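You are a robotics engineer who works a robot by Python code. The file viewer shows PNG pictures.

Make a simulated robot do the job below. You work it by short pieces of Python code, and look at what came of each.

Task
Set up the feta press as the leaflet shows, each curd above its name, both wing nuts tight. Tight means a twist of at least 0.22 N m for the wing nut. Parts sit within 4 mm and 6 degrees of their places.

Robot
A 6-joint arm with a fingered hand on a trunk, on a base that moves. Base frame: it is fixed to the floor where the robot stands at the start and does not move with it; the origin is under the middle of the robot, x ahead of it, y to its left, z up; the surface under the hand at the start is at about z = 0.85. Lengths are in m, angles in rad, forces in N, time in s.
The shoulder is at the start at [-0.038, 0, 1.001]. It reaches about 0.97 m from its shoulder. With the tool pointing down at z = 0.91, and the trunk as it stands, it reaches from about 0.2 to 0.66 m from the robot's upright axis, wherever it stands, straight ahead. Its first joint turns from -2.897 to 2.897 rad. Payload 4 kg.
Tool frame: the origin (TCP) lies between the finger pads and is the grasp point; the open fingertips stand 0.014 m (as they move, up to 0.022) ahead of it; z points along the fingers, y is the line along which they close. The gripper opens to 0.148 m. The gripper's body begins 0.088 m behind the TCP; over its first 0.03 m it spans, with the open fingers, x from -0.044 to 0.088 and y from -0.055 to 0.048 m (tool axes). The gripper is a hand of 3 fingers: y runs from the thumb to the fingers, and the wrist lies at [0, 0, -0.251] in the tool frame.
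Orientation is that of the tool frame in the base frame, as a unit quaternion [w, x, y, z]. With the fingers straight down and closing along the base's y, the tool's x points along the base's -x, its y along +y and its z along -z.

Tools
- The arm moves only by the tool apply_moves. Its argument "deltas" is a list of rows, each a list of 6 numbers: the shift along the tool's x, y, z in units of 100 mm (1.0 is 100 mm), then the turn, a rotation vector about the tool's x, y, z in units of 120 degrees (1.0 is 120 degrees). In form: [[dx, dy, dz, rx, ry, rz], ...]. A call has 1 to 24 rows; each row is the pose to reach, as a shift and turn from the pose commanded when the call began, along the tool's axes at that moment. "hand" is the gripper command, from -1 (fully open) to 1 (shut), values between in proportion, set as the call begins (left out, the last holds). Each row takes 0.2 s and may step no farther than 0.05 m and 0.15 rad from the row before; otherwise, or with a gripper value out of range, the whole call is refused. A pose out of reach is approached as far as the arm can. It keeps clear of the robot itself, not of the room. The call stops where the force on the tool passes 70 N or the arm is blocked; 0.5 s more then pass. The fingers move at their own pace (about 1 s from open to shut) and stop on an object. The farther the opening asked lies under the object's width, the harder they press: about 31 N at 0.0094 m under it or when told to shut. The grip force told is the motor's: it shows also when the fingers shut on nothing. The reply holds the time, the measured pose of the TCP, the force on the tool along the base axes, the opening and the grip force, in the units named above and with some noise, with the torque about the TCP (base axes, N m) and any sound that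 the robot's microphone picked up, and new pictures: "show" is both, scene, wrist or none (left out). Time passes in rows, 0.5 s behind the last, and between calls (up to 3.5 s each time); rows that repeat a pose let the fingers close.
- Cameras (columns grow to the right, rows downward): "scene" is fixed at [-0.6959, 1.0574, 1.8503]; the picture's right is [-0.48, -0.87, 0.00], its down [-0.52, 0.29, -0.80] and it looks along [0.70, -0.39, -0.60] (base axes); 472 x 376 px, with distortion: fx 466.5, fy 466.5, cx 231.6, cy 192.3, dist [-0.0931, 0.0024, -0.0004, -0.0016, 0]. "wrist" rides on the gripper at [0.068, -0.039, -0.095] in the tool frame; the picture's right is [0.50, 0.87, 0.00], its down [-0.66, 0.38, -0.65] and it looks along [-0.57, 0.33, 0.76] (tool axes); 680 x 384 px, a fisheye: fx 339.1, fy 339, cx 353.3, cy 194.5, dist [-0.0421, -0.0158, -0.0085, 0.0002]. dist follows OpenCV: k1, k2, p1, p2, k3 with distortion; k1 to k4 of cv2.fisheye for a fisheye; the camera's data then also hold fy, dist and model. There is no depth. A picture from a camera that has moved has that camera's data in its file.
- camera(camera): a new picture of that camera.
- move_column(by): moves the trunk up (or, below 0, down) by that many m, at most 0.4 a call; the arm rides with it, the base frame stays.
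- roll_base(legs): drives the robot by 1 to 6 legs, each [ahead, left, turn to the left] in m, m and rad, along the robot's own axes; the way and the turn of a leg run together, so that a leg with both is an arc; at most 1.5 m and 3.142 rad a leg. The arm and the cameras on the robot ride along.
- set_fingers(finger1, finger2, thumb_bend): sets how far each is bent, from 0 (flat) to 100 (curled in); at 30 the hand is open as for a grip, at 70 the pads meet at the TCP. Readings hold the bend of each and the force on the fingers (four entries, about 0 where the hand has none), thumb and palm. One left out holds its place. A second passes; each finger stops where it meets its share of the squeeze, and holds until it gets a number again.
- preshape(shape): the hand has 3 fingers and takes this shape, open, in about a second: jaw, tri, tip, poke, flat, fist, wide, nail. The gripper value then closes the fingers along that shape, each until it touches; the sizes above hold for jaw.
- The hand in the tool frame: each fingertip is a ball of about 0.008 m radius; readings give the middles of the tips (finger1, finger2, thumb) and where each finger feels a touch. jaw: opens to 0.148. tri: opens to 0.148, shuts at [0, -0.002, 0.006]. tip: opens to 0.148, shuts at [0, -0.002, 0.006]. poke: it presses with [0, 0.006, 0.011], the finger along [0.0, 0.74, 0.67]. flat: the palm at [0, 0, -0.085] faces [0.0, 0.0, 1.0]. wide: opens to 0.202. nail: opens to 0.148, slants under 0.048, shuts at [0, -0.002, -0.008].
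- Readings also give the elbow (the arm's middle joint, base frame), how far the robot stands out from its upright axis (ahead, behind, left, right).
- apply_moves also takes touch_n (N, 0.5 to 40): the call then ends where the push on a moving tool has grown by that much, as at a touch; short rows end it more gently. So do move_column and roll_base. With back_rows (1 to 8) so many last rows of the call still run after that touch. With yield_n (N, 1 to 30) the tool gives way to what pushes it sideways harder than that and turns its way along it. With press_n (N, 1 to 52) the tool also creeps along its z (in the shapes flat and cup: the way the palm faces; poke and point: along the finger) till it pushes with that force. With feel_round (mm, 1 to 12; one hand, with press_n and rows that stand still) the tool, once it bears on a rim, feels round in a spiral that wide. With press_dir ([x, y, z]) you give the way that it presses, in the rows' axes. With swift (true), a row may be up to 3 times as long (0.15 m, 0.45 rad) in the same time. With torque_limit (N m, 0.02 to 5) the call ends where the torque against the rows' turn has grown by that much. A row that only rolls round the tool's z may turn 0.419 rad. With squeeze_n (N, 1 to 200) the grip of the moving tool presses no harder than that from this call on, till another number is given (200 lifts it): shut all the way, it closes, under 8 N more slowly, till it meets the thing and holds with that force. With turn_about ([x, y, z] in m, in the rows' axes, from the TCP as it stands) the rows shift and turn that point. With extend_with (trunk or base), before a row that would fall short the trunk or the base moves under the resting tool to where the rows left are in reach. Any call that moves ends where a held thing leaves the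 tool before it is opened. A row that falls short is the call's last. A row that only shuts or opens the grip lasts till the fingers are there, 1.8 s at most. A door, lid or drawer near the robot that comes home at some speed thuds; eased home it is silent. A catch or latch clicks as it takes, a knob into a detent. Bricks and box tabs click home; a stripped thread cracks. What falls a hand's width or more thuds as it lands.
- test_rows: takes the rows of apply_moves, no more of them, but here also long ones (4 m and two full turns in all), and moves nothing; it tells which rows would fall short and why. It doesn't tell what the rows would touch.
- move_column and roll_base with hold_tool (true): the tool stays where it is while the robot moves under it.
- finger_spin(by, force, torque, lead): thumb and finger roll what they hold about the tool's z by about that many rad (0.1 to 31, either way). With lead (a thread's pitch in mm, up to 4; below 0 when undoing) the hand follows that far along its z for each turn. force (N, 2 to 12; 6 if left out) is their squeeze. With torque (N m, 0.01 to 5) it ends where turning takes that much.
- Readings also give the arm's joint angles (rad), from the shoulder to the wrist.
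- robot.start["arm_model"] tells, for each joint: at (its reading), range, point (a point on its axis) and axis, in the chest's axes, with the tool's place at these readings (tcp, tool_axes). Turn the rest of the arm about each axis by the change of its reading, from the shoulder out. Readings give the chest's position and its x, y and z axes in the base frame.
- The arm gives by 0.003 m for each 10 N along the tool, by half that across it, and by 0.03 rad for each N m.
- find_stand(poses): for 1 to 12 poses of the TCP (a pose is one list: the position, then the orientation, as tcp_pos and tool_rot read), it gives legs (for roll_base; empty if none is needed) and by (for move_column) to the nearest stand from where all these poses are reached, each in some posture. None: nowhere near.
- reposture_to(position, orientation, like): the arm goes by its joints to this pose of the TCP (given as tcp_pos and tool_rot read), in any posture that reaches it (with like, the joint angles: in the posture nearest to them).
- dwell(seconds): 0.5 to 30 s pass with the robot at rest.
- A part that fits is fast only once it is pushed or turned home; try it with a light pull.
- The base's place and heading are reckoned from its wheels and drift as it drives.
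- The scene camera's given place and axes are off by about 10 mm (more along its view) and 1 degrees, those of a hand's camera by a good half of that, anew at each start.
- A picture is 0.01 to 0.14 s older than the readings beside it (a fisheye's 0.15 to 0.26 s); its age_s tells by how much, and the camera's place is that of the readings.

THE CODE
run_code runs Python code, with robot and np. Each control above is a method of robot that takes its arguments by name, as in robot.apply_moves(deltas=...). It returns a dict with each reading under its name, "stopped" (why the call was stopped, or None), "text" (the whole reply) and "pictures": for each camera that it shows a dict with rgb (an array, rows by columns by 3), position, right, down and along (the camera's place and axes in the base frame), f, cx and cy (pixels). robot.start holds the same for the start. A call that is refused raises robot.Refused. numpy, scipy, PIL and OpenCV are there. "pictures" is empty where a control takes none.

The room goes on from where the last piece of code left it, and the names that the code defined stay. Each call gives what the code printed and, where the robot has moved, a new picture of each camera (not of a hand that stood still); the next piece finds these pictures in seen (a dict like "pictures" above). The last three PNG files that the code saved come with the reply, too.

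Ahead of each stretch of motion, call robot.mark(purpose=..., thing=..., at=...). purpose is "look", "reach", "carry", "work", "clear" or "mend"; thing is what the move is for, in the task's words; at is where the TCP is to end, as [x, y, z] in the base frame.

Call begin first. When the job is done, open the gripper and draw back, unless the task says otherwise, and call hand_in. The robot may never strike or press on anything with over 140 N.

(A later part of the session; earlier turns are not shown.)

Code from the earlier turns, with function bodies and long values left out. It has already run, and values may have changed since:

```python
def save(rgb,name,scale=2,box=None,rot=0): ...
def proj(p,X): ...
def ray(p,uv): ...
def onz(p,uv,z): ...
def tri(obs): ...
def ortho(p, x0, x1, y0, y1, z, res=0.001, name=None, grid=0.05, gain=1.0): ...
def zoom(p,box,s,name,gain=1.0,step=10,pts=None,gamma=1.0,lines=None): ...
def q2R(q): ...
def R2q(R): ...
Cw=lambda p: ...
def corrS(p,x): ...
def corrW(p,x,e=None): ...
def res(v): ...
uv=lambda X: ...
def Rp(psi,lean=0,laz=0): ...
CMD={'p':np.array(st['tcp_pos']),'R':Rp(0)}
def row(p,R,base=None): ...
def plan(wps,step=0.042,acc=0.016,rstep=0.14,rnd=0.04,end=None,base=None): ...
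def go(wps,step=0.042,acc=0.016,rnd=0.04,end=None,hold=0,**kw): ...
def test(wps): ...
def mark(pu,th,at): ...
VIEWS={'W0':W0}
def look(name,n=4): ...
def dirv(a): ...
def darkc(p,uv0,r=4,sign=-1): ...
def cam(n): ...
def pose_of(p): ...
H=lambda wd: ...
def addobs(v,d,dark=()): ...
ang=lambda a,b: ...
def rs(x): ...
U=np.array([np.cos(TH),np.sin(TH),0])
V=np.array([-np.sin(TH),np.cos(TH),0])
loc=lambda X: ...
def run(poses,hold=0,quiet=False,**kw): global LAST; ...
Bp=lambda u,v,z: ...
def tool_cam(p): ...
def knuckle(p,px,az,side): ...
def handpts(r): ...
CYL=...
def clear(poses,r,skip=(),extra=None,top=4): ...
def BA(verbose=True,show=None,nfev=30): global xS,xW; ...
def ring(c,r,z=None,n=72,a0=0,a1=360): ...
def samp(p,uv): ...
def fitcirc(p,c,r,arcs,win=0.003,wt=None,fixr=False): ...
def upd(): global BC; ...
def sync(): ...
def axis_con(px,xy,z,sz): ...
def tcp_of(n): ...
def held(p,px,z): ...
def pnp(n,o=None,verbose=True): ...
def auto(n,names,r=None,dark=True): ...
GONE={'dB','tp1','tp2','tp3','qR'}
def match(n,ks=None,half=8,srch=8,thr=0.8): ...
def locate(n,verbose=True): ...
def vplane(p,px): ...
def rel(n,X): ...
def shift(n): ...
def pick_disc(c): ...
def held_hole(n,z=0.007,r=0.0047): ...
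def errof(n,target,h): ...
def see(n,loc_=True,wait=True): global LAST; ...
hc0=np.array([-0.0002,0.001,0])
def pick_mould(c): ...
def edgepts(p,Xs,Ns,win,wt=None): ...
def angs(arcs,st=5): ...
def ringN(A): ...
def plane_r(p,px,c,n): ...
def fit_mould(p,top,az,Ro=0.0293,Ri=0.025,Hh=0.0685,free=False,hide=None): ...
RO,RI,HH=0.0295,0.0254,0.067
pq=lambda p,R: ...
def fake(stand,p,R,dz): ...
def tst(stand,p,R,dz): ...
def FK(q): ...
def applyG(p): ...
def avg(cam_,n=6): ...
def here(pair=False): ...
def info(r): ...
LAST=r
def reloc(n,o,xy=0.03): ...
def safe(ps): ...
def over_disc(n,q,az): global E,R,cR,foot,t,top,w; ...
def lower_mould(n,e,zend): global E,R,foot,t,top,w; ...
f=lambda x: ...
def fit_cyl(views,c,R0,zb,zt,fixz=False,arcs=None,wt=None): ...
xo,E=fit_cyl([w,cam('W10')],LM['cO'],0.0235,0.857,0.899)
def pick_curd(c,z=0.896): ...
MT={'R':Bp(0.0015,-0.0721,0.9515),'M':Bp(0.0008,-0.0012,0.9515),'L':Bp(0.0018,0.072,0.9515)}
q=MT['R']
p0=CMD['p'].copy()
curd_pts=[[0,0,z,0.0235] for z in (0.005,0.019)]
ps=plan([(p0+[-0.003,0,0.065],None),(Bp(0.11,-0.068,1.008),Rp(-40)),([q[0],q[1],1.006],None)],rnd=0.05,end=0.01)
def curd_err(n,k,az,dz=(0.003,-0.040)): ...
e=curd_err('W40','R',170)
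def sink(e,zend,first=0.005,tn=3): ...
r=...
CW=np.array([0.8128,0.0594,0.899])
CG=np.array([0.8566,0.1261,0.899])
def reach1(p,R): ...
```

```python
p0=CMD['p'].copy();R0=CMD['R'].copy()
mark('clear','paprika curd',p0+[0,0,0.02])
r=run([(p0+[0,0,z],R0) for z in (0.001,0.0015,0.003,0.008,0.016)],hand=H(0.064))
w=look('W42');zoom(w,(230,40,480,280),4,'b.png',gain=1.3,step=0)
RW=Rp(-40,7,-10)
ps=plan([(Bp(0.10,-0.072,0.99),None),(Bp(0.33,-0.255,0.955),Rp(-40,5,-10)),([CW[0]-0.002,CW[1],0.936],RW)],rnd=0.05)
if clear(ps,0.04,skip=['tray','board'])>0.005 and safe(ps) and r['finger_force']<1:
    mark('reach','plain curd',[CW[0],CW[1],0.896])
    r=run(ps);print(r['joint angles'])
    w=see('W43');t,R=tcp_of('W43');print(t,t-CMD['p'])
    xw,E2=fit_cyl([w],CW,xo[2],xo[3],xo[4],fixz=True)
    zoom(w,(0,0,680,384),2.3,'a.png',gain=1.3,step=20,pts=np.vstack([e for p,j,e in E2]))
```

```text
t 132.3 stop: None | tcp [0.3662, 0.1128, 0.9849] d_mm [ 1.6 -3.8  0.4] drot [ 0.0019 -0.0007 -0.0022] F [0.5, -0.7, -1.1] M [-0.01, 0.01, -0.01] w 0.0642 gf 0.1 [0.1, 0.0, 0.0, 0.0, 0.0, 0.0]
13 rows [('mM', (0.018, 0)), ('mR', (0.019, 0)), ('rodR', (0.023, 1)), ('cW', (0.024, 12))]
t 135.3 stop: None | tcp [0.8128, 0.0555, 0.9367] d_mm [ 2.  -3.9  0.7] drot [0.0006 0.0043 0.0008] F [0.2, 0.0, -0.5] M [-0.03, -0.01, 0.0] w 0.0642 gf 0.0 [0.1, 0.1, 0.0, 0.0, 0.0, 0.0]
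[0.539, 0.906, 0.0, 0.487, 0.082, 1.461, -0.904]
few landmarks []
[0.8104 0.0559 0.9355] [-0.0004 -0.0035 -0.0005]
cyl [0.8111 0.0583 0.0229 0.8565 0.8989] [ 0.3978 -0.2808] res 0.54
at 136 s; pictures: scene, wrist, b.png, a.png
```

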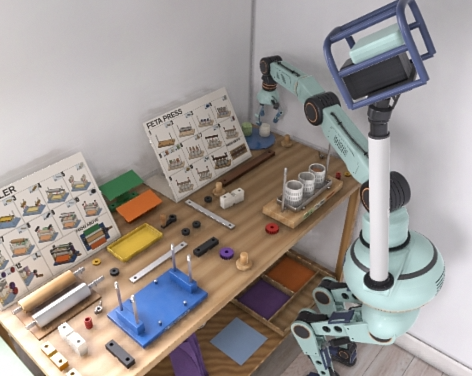

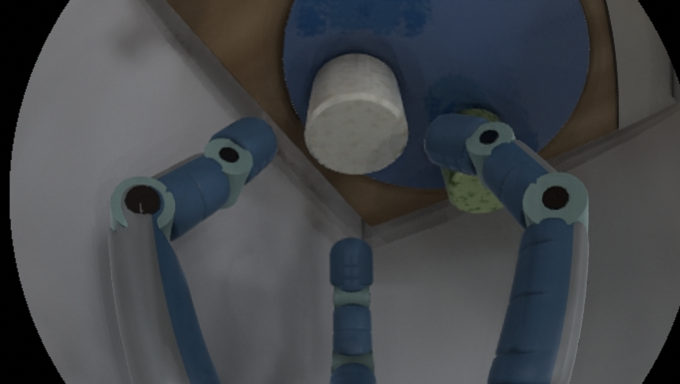

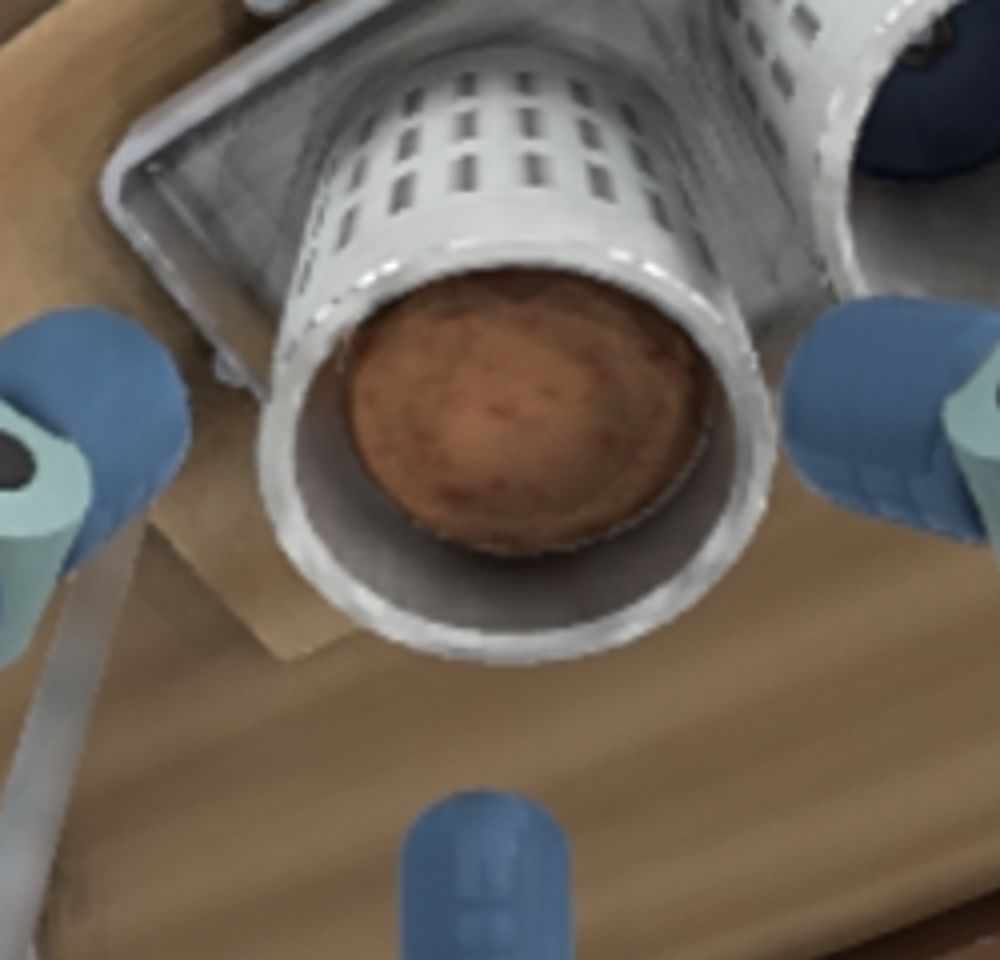

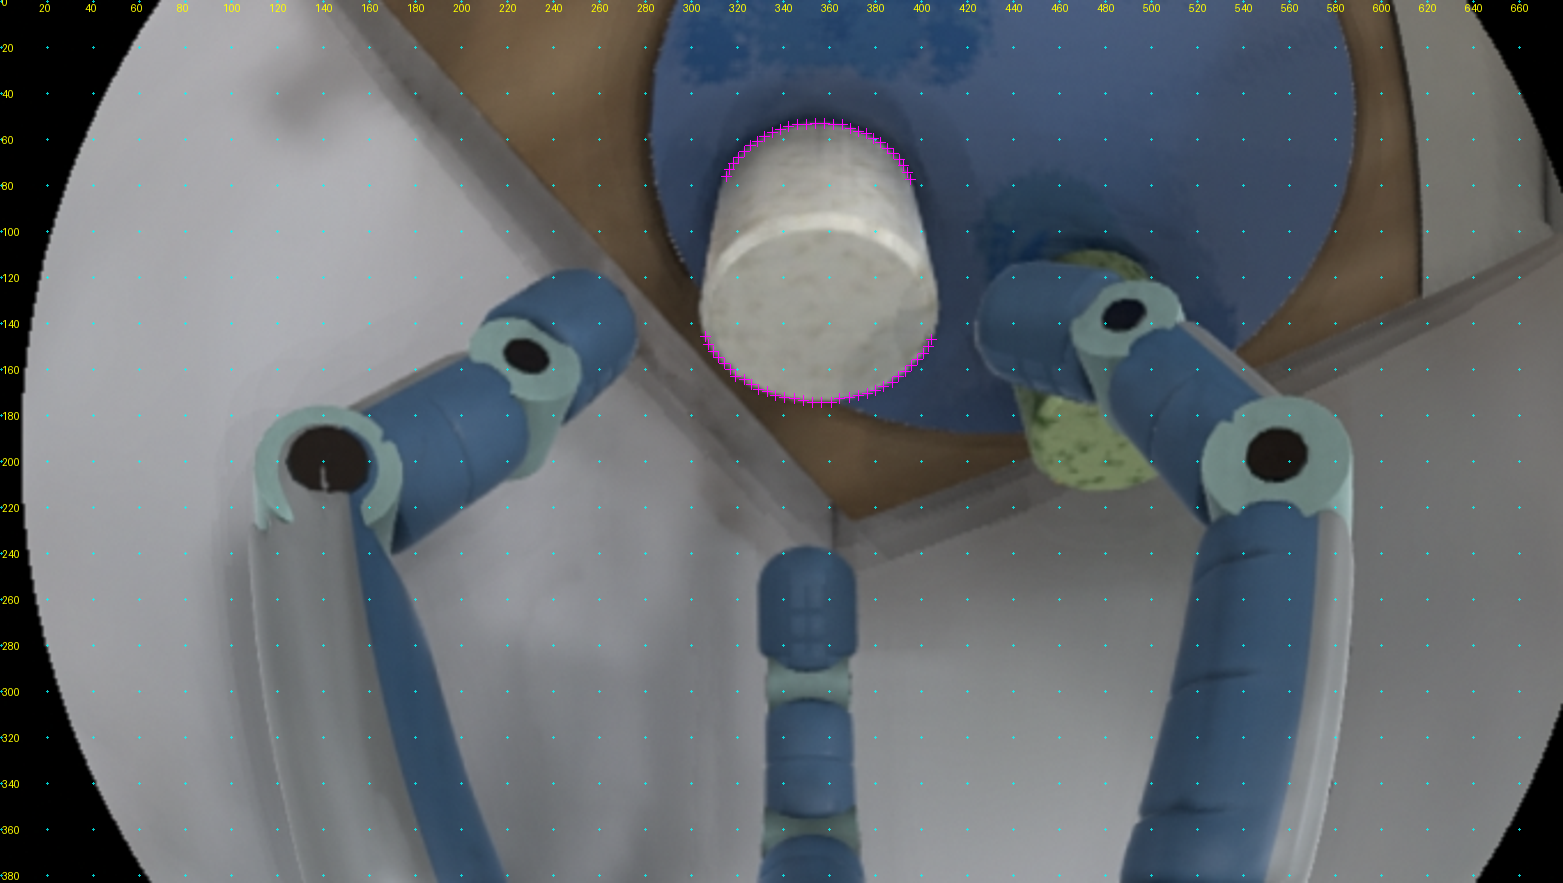

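```python
shift('W43')
def pick_curd(c,zc):
    g=np.r_[c[:2],zc]-CMD['R']@(hc0+[0,0,0.006])
    go([(g,None)],step=0.018,acc=0.009,end=0.007)
    r=run([(CMD['p'],CMD['R'])],hold=5,hand=1,squeeze_n=6);print(r['fingertips']);return r
r=pick_curd(xw,0.8885)
tz=here()[0][2];DZ=(0.899-tz,0.8565-tz);print(DZ)
del CYL['cW'];GONE.add('cW')
q=MT['M']-RW@(hc0+[0,0,0.006])*[1,1,0];p0=CMD['p'].copy()
ps=plan([(p0+[-0.006,0,0.05],None),(Bp(0.30,-0.22,0.975),None),(Bp(0.09,-0.04,1.006),None),([q[0],q[1],1.004],None)],rnd=0.04,end=0.01)
if clear(ps,0.029,extra=curd_pts,skip=['tray','board'])>0.003 and r['finger_force']>4 and safe(ps):
    mark('carry','plain curd',[q[0],q[1],0.970])
    r=run(ps);print(r['fingertips'])
    w=see('W44');t,R=tcp_of('W44');print(t,t-CMD['p'])
    e=curd_err('W44','M',170,DZ);print(e)
```

```text
t 137.1 stop: None | tcp [0.8105, 0.0593, 0.8952] d_mm [0.9 1.5 0.8] drot [-0.0014 -0.0013  0.0008] F [-0.1, 0.9, 0.3] M [-0.03, 0.01, -0.01] w 0.0642 gf 0.0 [0.0, 0.0, 0.1, 0.0, 0.0, 0.1]
t 139.4 stop: None | tcp [0.8105, 0.0593, 0.895] d_mm [0.9 1.5 0.6] drot [-0.0026  0.0013  0.0007] F [-0.8, -0.3, -0.1] M [-0.01, 0.01, -0.04] w 0.0431 gf 5.7 [4.7, 4.4, 0.0, 0.0, 5.2, 0.1]
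    ['mean force: [0.01, -0.01, -0.08]', 'touch: [[0.0216, 0.013, 0.0063], [-0.0218, 0.0131, 0.0061], [0.0012, -0.0218, 0.0057]]']
[[0.0262, 0.016, 0.0054], [-0.0261, 0.0159, 0.0054], [-0.0002, -0.0265, 0.0064]]
(np.float64(0.003020594519369868), np.float64(-0.039479405480630114))
16 rows [('mM', (0.01, 15)), ('mR', (0.024, 13)), ('mL', (0.032, 15)), ('wall', (0.033, 0))]
t 143.0 stop: None | tcp [0.3398, 0.1831, 1.0024] d_mm [-0.8 -0.7 -1.6] drot [-0.0014 -0.0013  0.0008] F [-0.4, 1.0, -1.8] M [0.0, 0.01, 0.03] w 0.0431 gf 5.9 [5.3, 4.7, 0.0, 0.1, 4.5, 0.0]
    ['touch: [[0.0208, 0.0129, 0.0055], [-0.0193, 0.0134, 0.0045], [0.0009, -0.0209, 0.006]]']
[[0.0258, 0.0154, 0.0067], [-0.0261, 0.0159, 0.0054], [-0.0002, -0.0265, 0.0064]]
pnp [-0.0004  0.0017 -0.0002  0.0014 -0.0001 -0.0032] sd [0.0004 0.0006 0.0003] {'washR': (0.1, 0.1), 'slvR': (-0.2, -0.5), 'wbR': (-0.1, -0.3), 'bBL': (0.8, 0.6), 'bFR': (0.4, 0.8), 'f1': (0.7, 0.3), 's1a': (-0.0, -0.2), 's1b': (-0.4, 0.2), 'wbL': (0.2, 0.1), 'pFR': (-0.1, -0.5)}
[0.3392 0.1867 1.0034] [-0.0014  0.0029 -0.0006]
rim [ 0.0004 -0.0009  0.9515] [ 0.0008 -0.0012  0.9515] foot [0.0034 0.0014 0.9639] top [0.001  0.0015 1.0064]
[-0.0012 -0.003  -0.0266]
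at 143 s; pictures: scene, wrist, a.png
```

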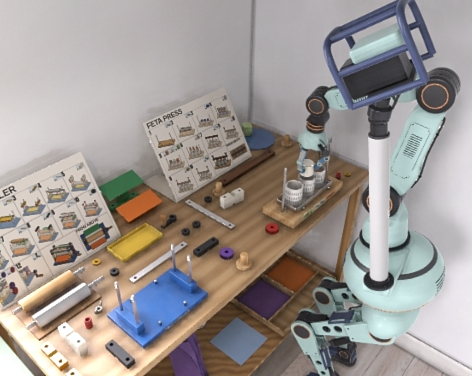

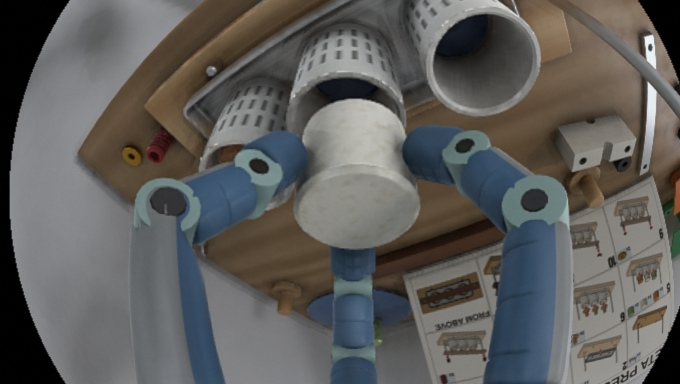

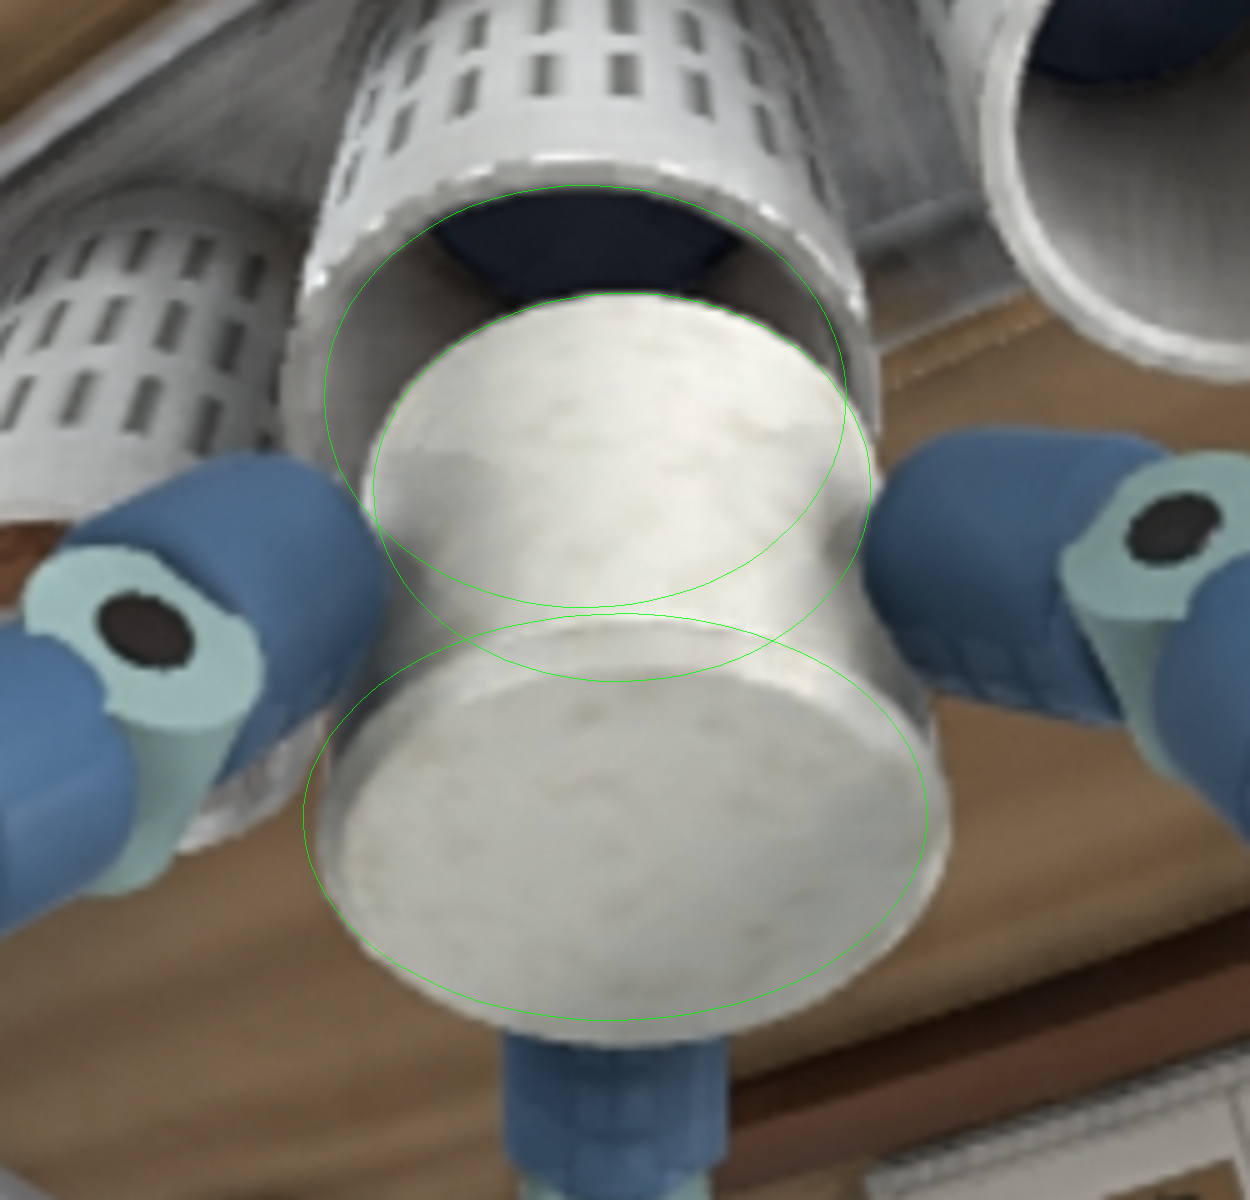

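```python
e=-0.0027*U-0.0023*V
shift('W44');r=sink(e,0.969)
w=see('W45');print(tcp_of('W45')[0]);zoom(w,(230,40,480,280),4,'b.png',gain=1.2,step=0)
```

```text
t 145.9 stop: stopped in row 8: the force on the tool changed by as much as was asked; the commanded pose now lies on the row's line, as far along as the tool got | tcp [0.339, 0.1811, 0.9711] d_mm [ 1.5 -2.5 -0. ] drot [0.0018 0.0018 0.0009] F [0.5, 0.3, -0.5] M [0.02, -0.03, -0.02] w 0.0431 gf 5.7 [6.5, 4.8, 0.0, 0.1, 4.8, 0.1]
    ['touch: [[0.0222, 0.013, 0.0076], [-0.0196, 0.0131, 0.0057], [0.001, -0.0201, 0.0064]]']
pnp [-0.0015  0.0012 -0.0007  0.0008 -0.0003 -0.0024] sd [0.0004 0.0007 0.0005] {'wbR': (-0.3, -0.0), 'bFR': (-0.5, -0.0), 'f1': (0.9, 0.7), 's1b': (-0.3, 0.3), 'wbL': (0.7, -0.3), 'pFR': (0.4, -0.2)}
[0.3383 0.1841 0.9705]
at 146 s; pictures: scene, wrist, b.png
```

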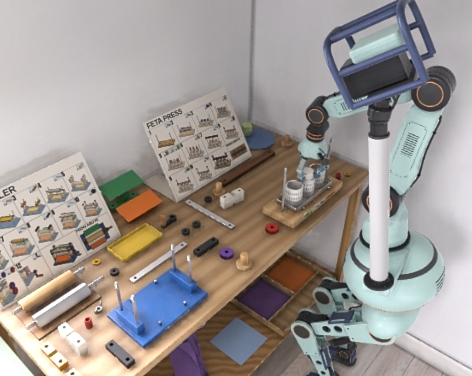

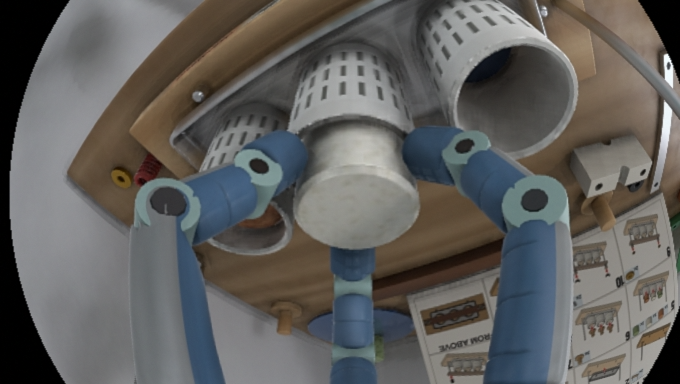

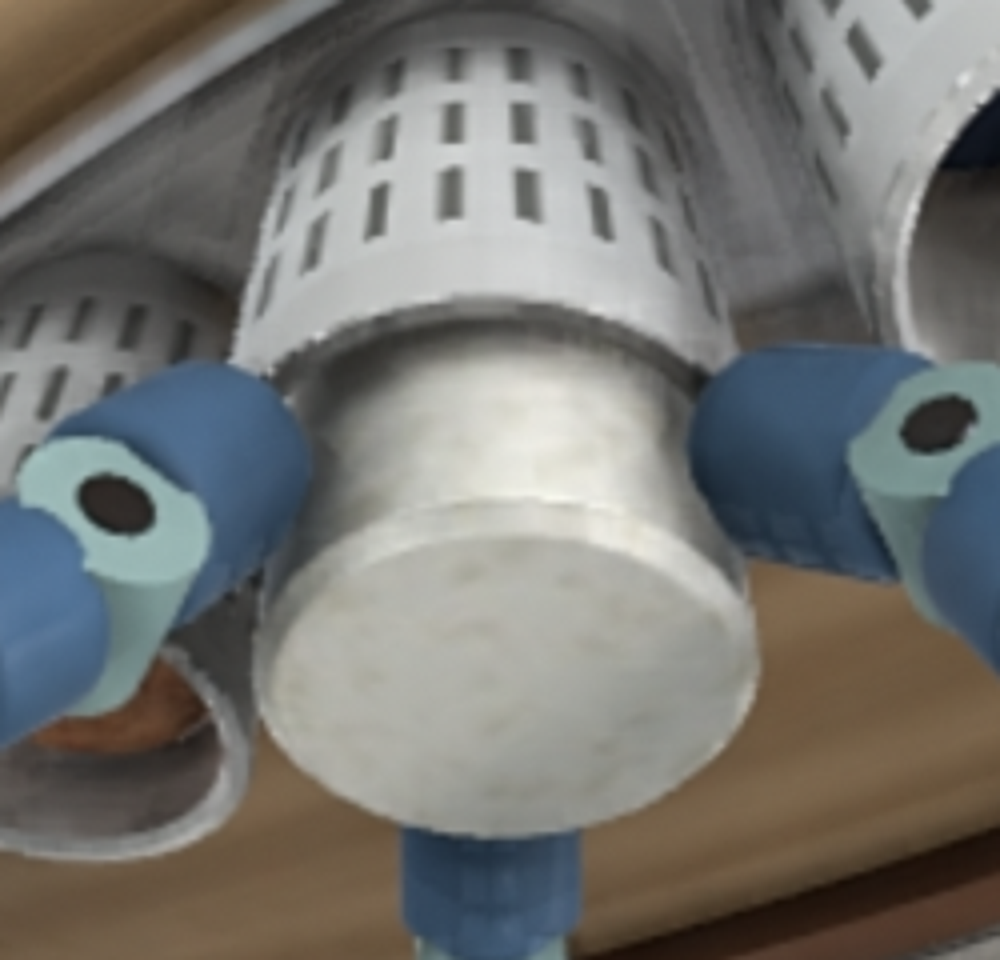

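```python
shift('W45')
p0=CMD['p'].copy();R0=CMD['R'].copy()
mark('clear','plain curd',p0+[0,0,0.02])
r=run([(p0+[0,0,z],R0) for z in (0.001,0.002,0.004,0.009,0.018)],hand=H(0.064))
w=look('W46');zoom(w,(230,40,480,280),4,'b.png',gain=1.3,step=0)
RG=Rp(-40,16,-10)
ps=plan([(Bp(0.10,-0.04,0.992),None),(Bp(0.34,-0.205,0.965),Rp(-40,13,-10)),([CG[0]-0.006,CG[1]+0.001,0.935],RG)],rnd=0.05)
if clear(ps,0.04,skip=['tray','board'])>0.005 and safe(ps) and r['finger_force']<1:
    mark('reach','dill curd',[CG[0],CG[1],0.892])
    r=run(ps);print(r['joint angles'])
    w=see('W47',False);t,R=tcp_of('W47');print(t,t-CMD['p'])
    xg,E2=fit_cyl([w],CG,xo[2],xo[3],xo[4],fixz=True)
    zoom(w,(0,0,680,384),2.3,'a.png',gain=1.5,step=20,pts=np.vstack([e for p,j,e in E2]))
```

```text
t 147.8 stop: None | tcp [0.3393, 0.1812, 0.9893] d_mm [ 1.  -2.9  0.8] drot [ 0.0012 -0.0001  0.0009] F [0.9, 0.7, 0.1] M [0.0, -0.01, -0.02] w 0.0649 gf 0.1 [0.1, 0.0, 0.0, 0.0, 0.0, 0.0]
15 rows [('mM', (0.02, 0)), ('mL', (0.02, 0)), ('cG', (0.021, 14)), ('mR', (0.022, 2))]
t 151.4 stop: None | tcp [0.8519, 0.1237, 0.9341] d_mm [ 1.3 -3.4 -0.9] drot [-0.003   0.0013 -0.0014] F [0.7, -0.5, -0.2] M [0.03, -0.02, -0.01] w 0.065 gf 0.1 [0.0, 0.0, 0.0, 0.0, 0.1, 0.0]
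[0.424, 0.935, 0.0, 0.433, 0.005, 1.321, -0.782]
[0.8526 0.125  0.9343] [ 0.002  -0.0021 -0.0007]
cyl [0.8583 0.1254 0.023  0.8565 0.8989] [ 0.4652 -0.2341] res 0.6
at 152 s; pictures: scene, wrist, b.png, a.png
```

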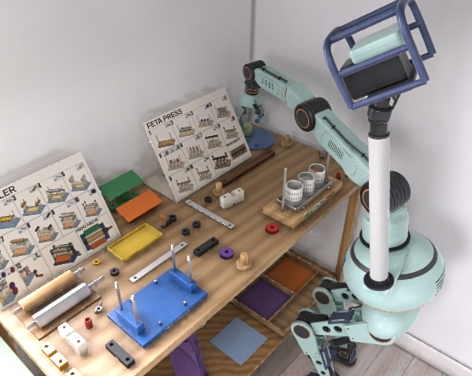

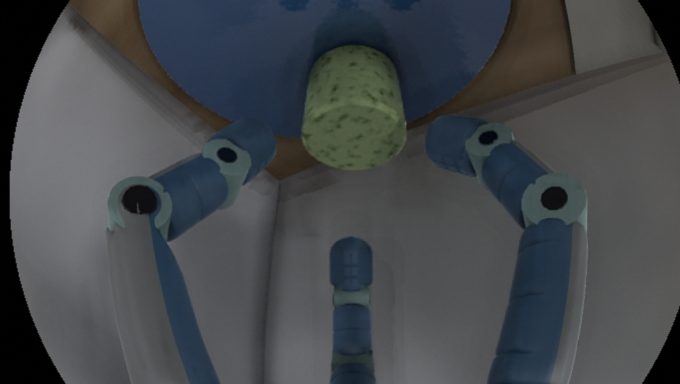

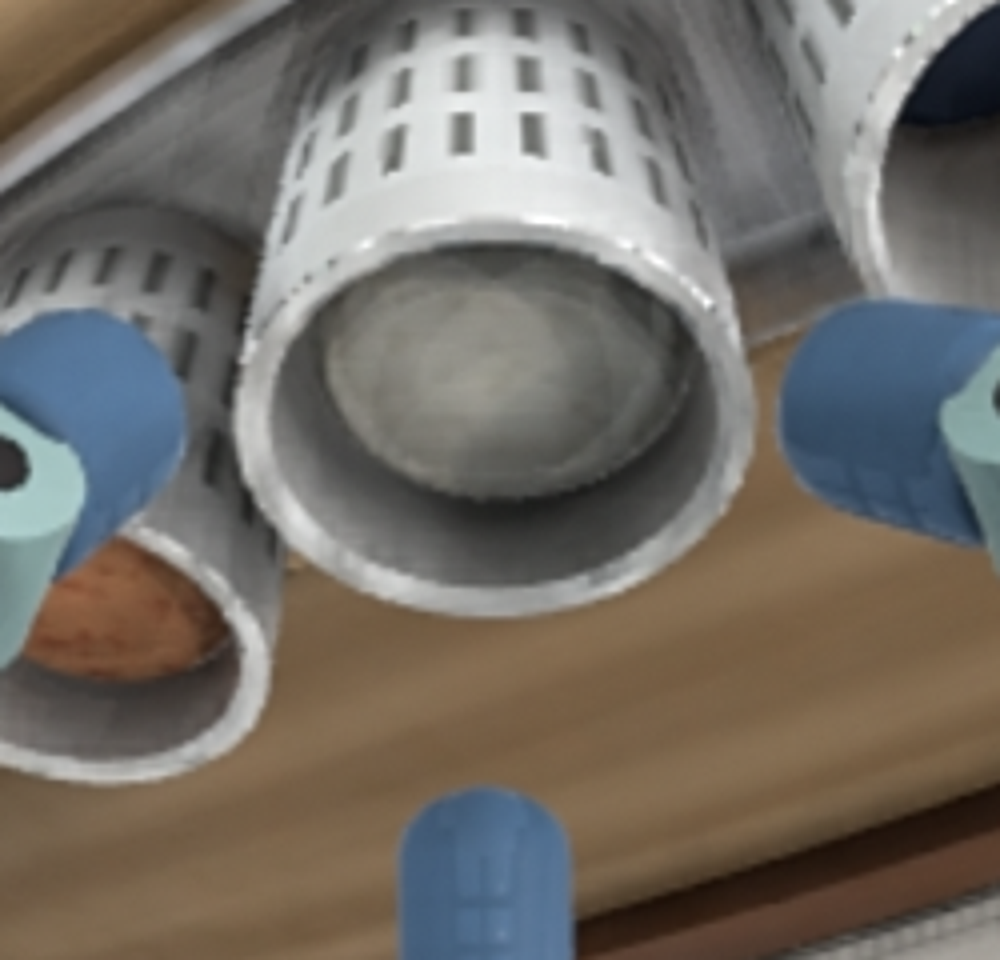

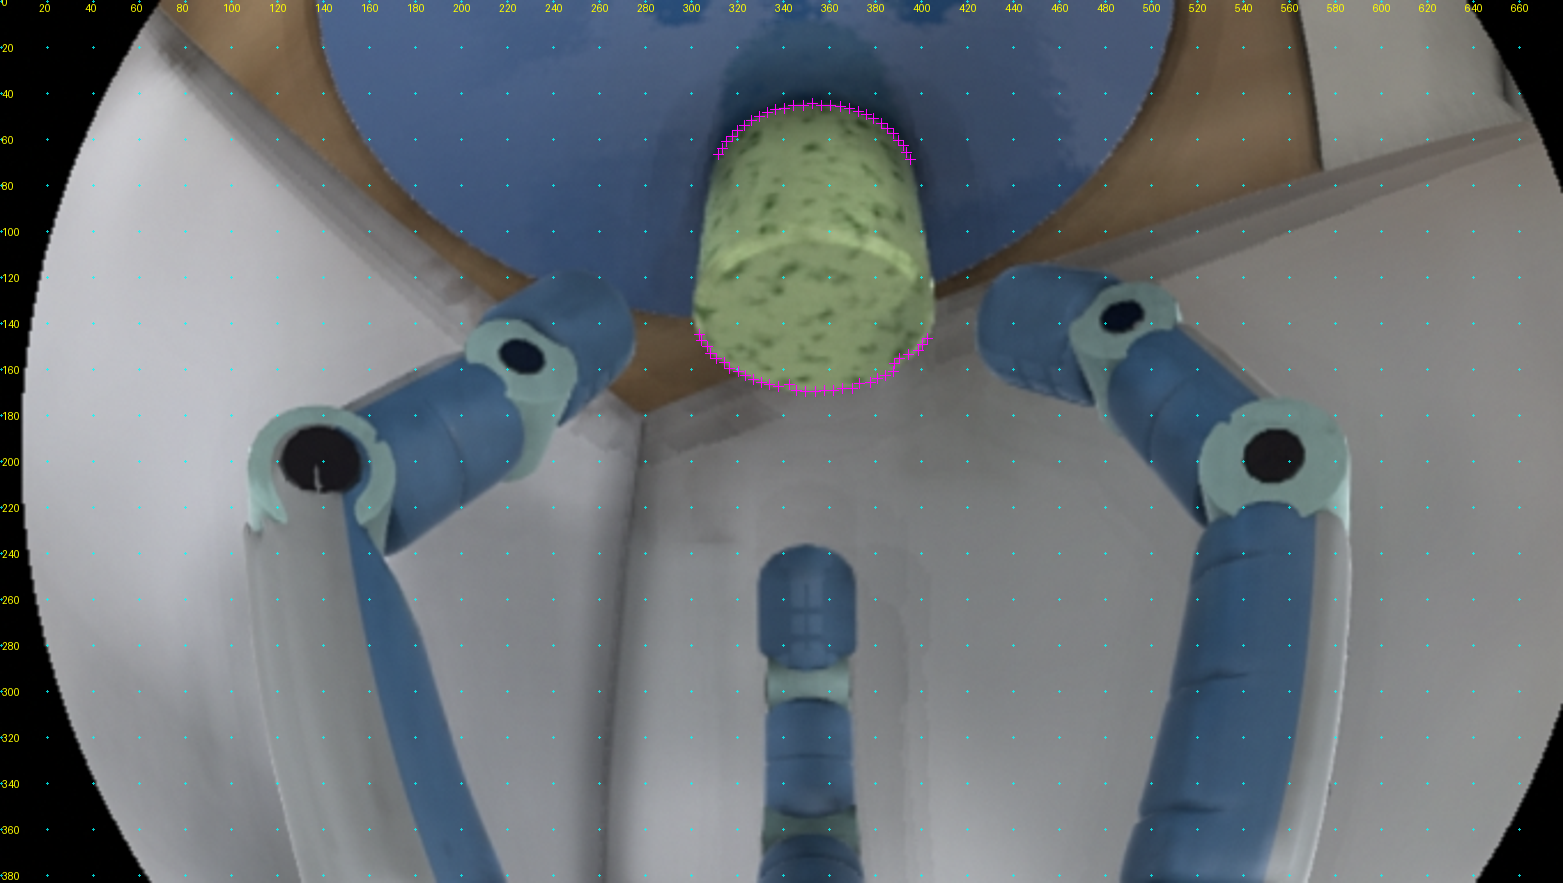

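```python
shift('W47')
r=pick_curd(xg[:2]+0.0006*dirv(-10)[:2],0.8845)
tz=here()[0][2];DZ=(0.899-tz,0.8565-tz);print(DZ)
del CYL['cG'];GONE.add('cG')
RL=Rp(20,16,50)
q=MT['L']-RL@(hc0+[0,0,0.006])*[1,1,0];p0=CMD['p'].copy()
ps=plan([(p0+[-0.012,0,0.05],None),(Bp(0.30,-0.19,0.975),Rp(-30,16,0)),(Bp(0.10,0.0,1.002),Rp(12,16,42)),([q[0],q[1],1.0],RL)],rnd=0.04,end=0.01)
if clear(ps,0.029,extra=[[0,0,0.006,0.0235],[0.005,-0.003,0.014,0.0235]],skip=['tray','board'])>0.003 and r['finger_force']>4 and safe(ps):
    mark('carry','dill curd',[q[0],q[1],0.972])
    r=run(ps);print(r['fingertips'])
    w=see('W48');t,R=tcp_of('W48');print(t,t-CMD['p'])
    e=curd_err('W48','L',230,DZ);print(e)
```

```text
t 153.0 stop: None | tcp [0.8564, 0.1242, 0.8906] d_mm [-0.1 -0.7  0.5] drot [-0.0037 -0.0006 -0.0014] F [0.8, 0.2, -0.1] M [0.01, -0.01, 0.01] w 0.065 gf 0.1 [0.0, 0.0, 0.1, 0.1, 0.0, 0.0]
t 155.3 stop: None | tcp [0.8563, 0.1242, 0.8906] d_mm [-0.2 -0.7  0.5] drot [-0.0012  0.0006 -0.0011] F [-0.3, 0.2, 0.4] M [0.01, 0.02, -0.02] w 0.0455 gf 5.7 [5.5, 4.8, 0.0, 0.1, 4.8, 0.1]
    ['mean force: [0.11, 0.18, 0.03]', 'touch: [[0.0208, 0.0117, 0.0072], [-0.0201, 0.0125, 0.0038], [0.0014, -0.0238, 0.0058]]']
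[[0.0258, 0.0142, 0.0065], [-0.026, 0.0137, 0.0065], [0.0002, -0.03, 0.0047]]
(np.float64(0.008816815251590948), np.float64(-0.033683184748409034))
18 rows [('mL', (0.009, 17)), ('mM', (0.019, 15)), ('rodL', (0.039, 17)), ('leaf3', (0.04, 3))]
t 159.4 stop: None | tcp [0.3165, 0.2499, 1.0005] d_mm [-0.5 -1.2  0.5] drot [-0.0021 -0.0027  0.0018] F [-0.6, 0.1, -0.8] M [0.0, 0.01, -0.03] w 0.0455 gf 6.0 [5.2, 4.3, 0.1, 0.0, 4.5, 0.0]
    ['touch: [[0.0216, 0.0106, 0.0055], [-0.02, 0.0124, 0.0043], [0.0013, -0.0238, 0.0065]]']
[[0.0258, 0.0142, 0.0065], [-0.025, 0.0138, 0.0054], [0.0002, -0.03, 0.0047]]
pnp [-0.0015 -0.0006 -0.0005  0.0003  0.0014 -0.0041] sd [0.0006 0.0006 0.0006] {'barL': (0.8, -0.0), 'gR': (0.1, -0.2), 'gP': (0.2, 0.0), 'crank': (-0.8, 0.2), 'barR': (-0.3, -0.1), 'bFL': (-0.6, 0.4)}
[0.3158 0.2498 1.0011] [-0.0012 -0.0013  0.0011]
rim [0.0015 0.0717 0.9515] [0.0018 0.072  0.9515] foot [0.0022 0.0711 0.9674] top [0.002  0.0714 1.0099]
[-0.0008  0.0003 -0.0301]
at 160 s; pictures: scene, wrist, a.png
```

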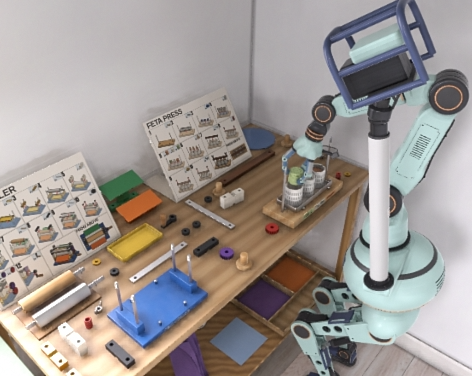

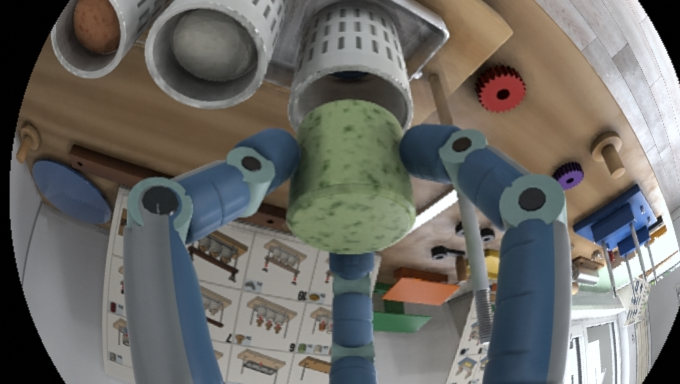

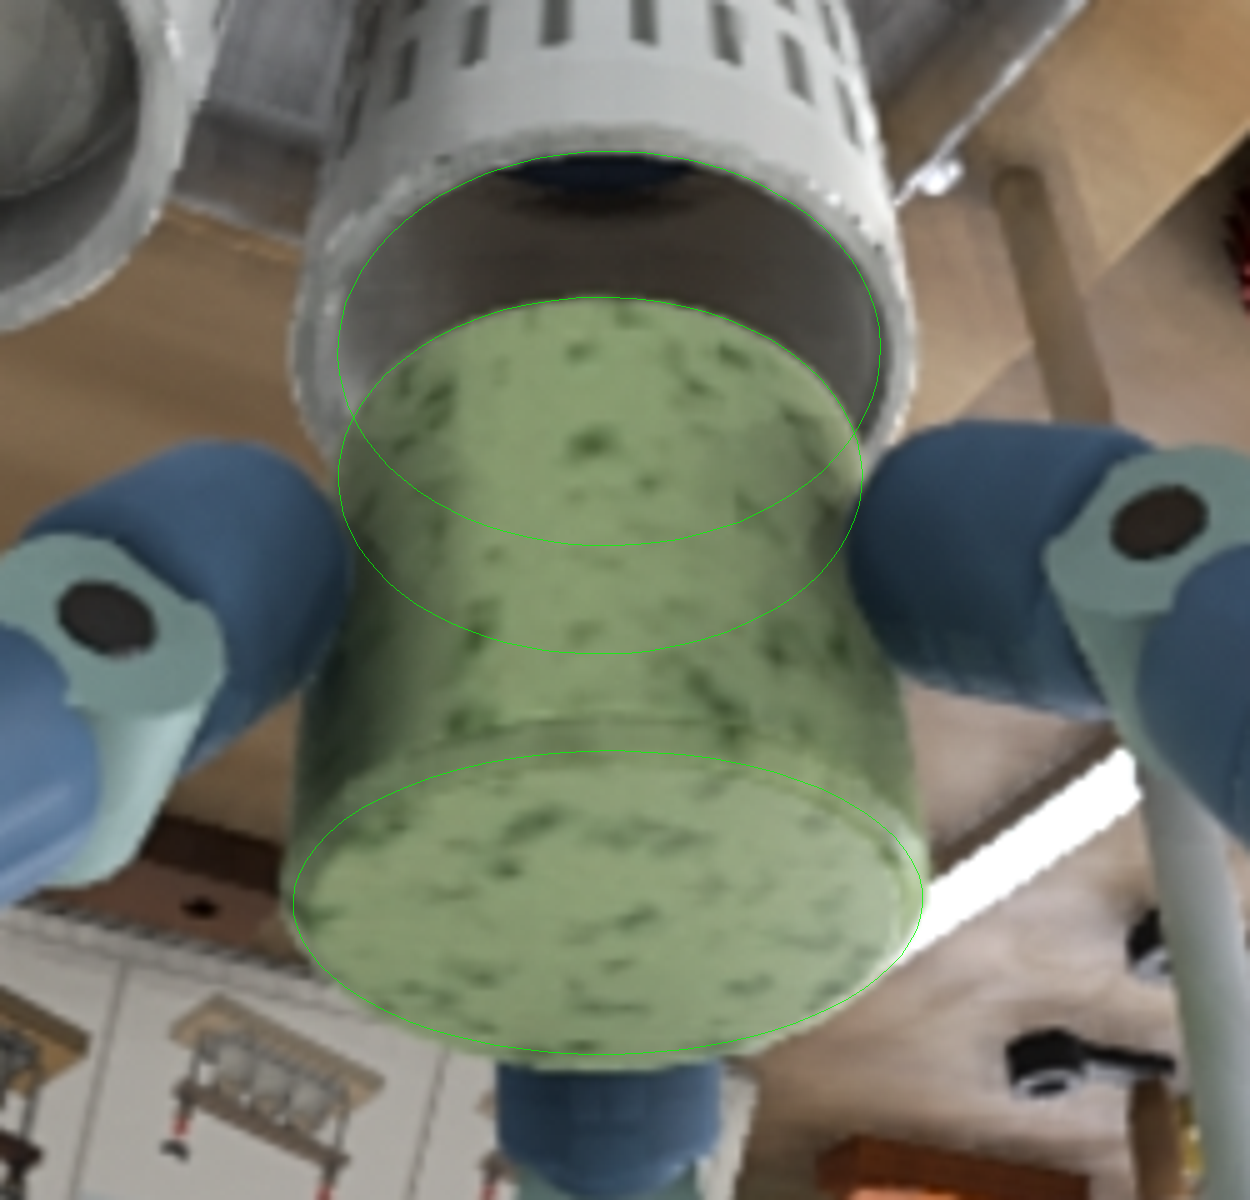

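```python
print('elbow',loc(np.array(LAST['elbow'])))
shift('W48');r=sink(e,0.971)
w=see('W49');print(tcp_of('W49')[0]);zoom(w,(230,40,480,280),4,'b.png',gain=1.2,step=0)
save(np.clip(VIEWS['W48']['rgb']*1.5,0,255),'a.png',6,box=(90,190,380,384),rot=180)
```

```text
elbow [-0.3658 -0.0632  1.3616]
t 162.0 stop: stopped in row 7: the force on the tool changed by as much as was asked; the commanded pose now lies on the row's line, as far along as the tool got | tcp [0.3143, 0.2499, 0.9736] d_mm [-0.7 -0.2 -0.5] drot [-0.0024 -0.0007  0.0019] F [0.2, -0.5, 0.1] M [0.0, -0.02, -0.03] w 0.0457 gf 6.0 [5.2, 4.1, 0.0, 0.1, 4.5, 0.0]
    ['touch: [[0.0204, 0.0109, 0.0067], [-0.0202, 0.0116, 0.0036], [0.0008, -0.0244, 0.0061]]']
pnp [-0.0009  0.0004 -0.0002  0.0001  0.0006 -0.0032] sd [0.0005 0.0005 0.0005] {'barL': (0.4, -0.4), 'f1': (0.1, 0.5), 'gR': (0.2, -0.0), 'gP': (0.2, 0.0), 's1b': (-0.3, -0.1), 'crank': (-1.0, 0.4), 'f2': (-1.1, -1.5), 'barR': (0.0, 0.1), 'bFL': (0.1, -0.0)}
[0.3147 0.2505 0.9738]
at 163 s; pictures: scene, wrist, b.png, a.png
```

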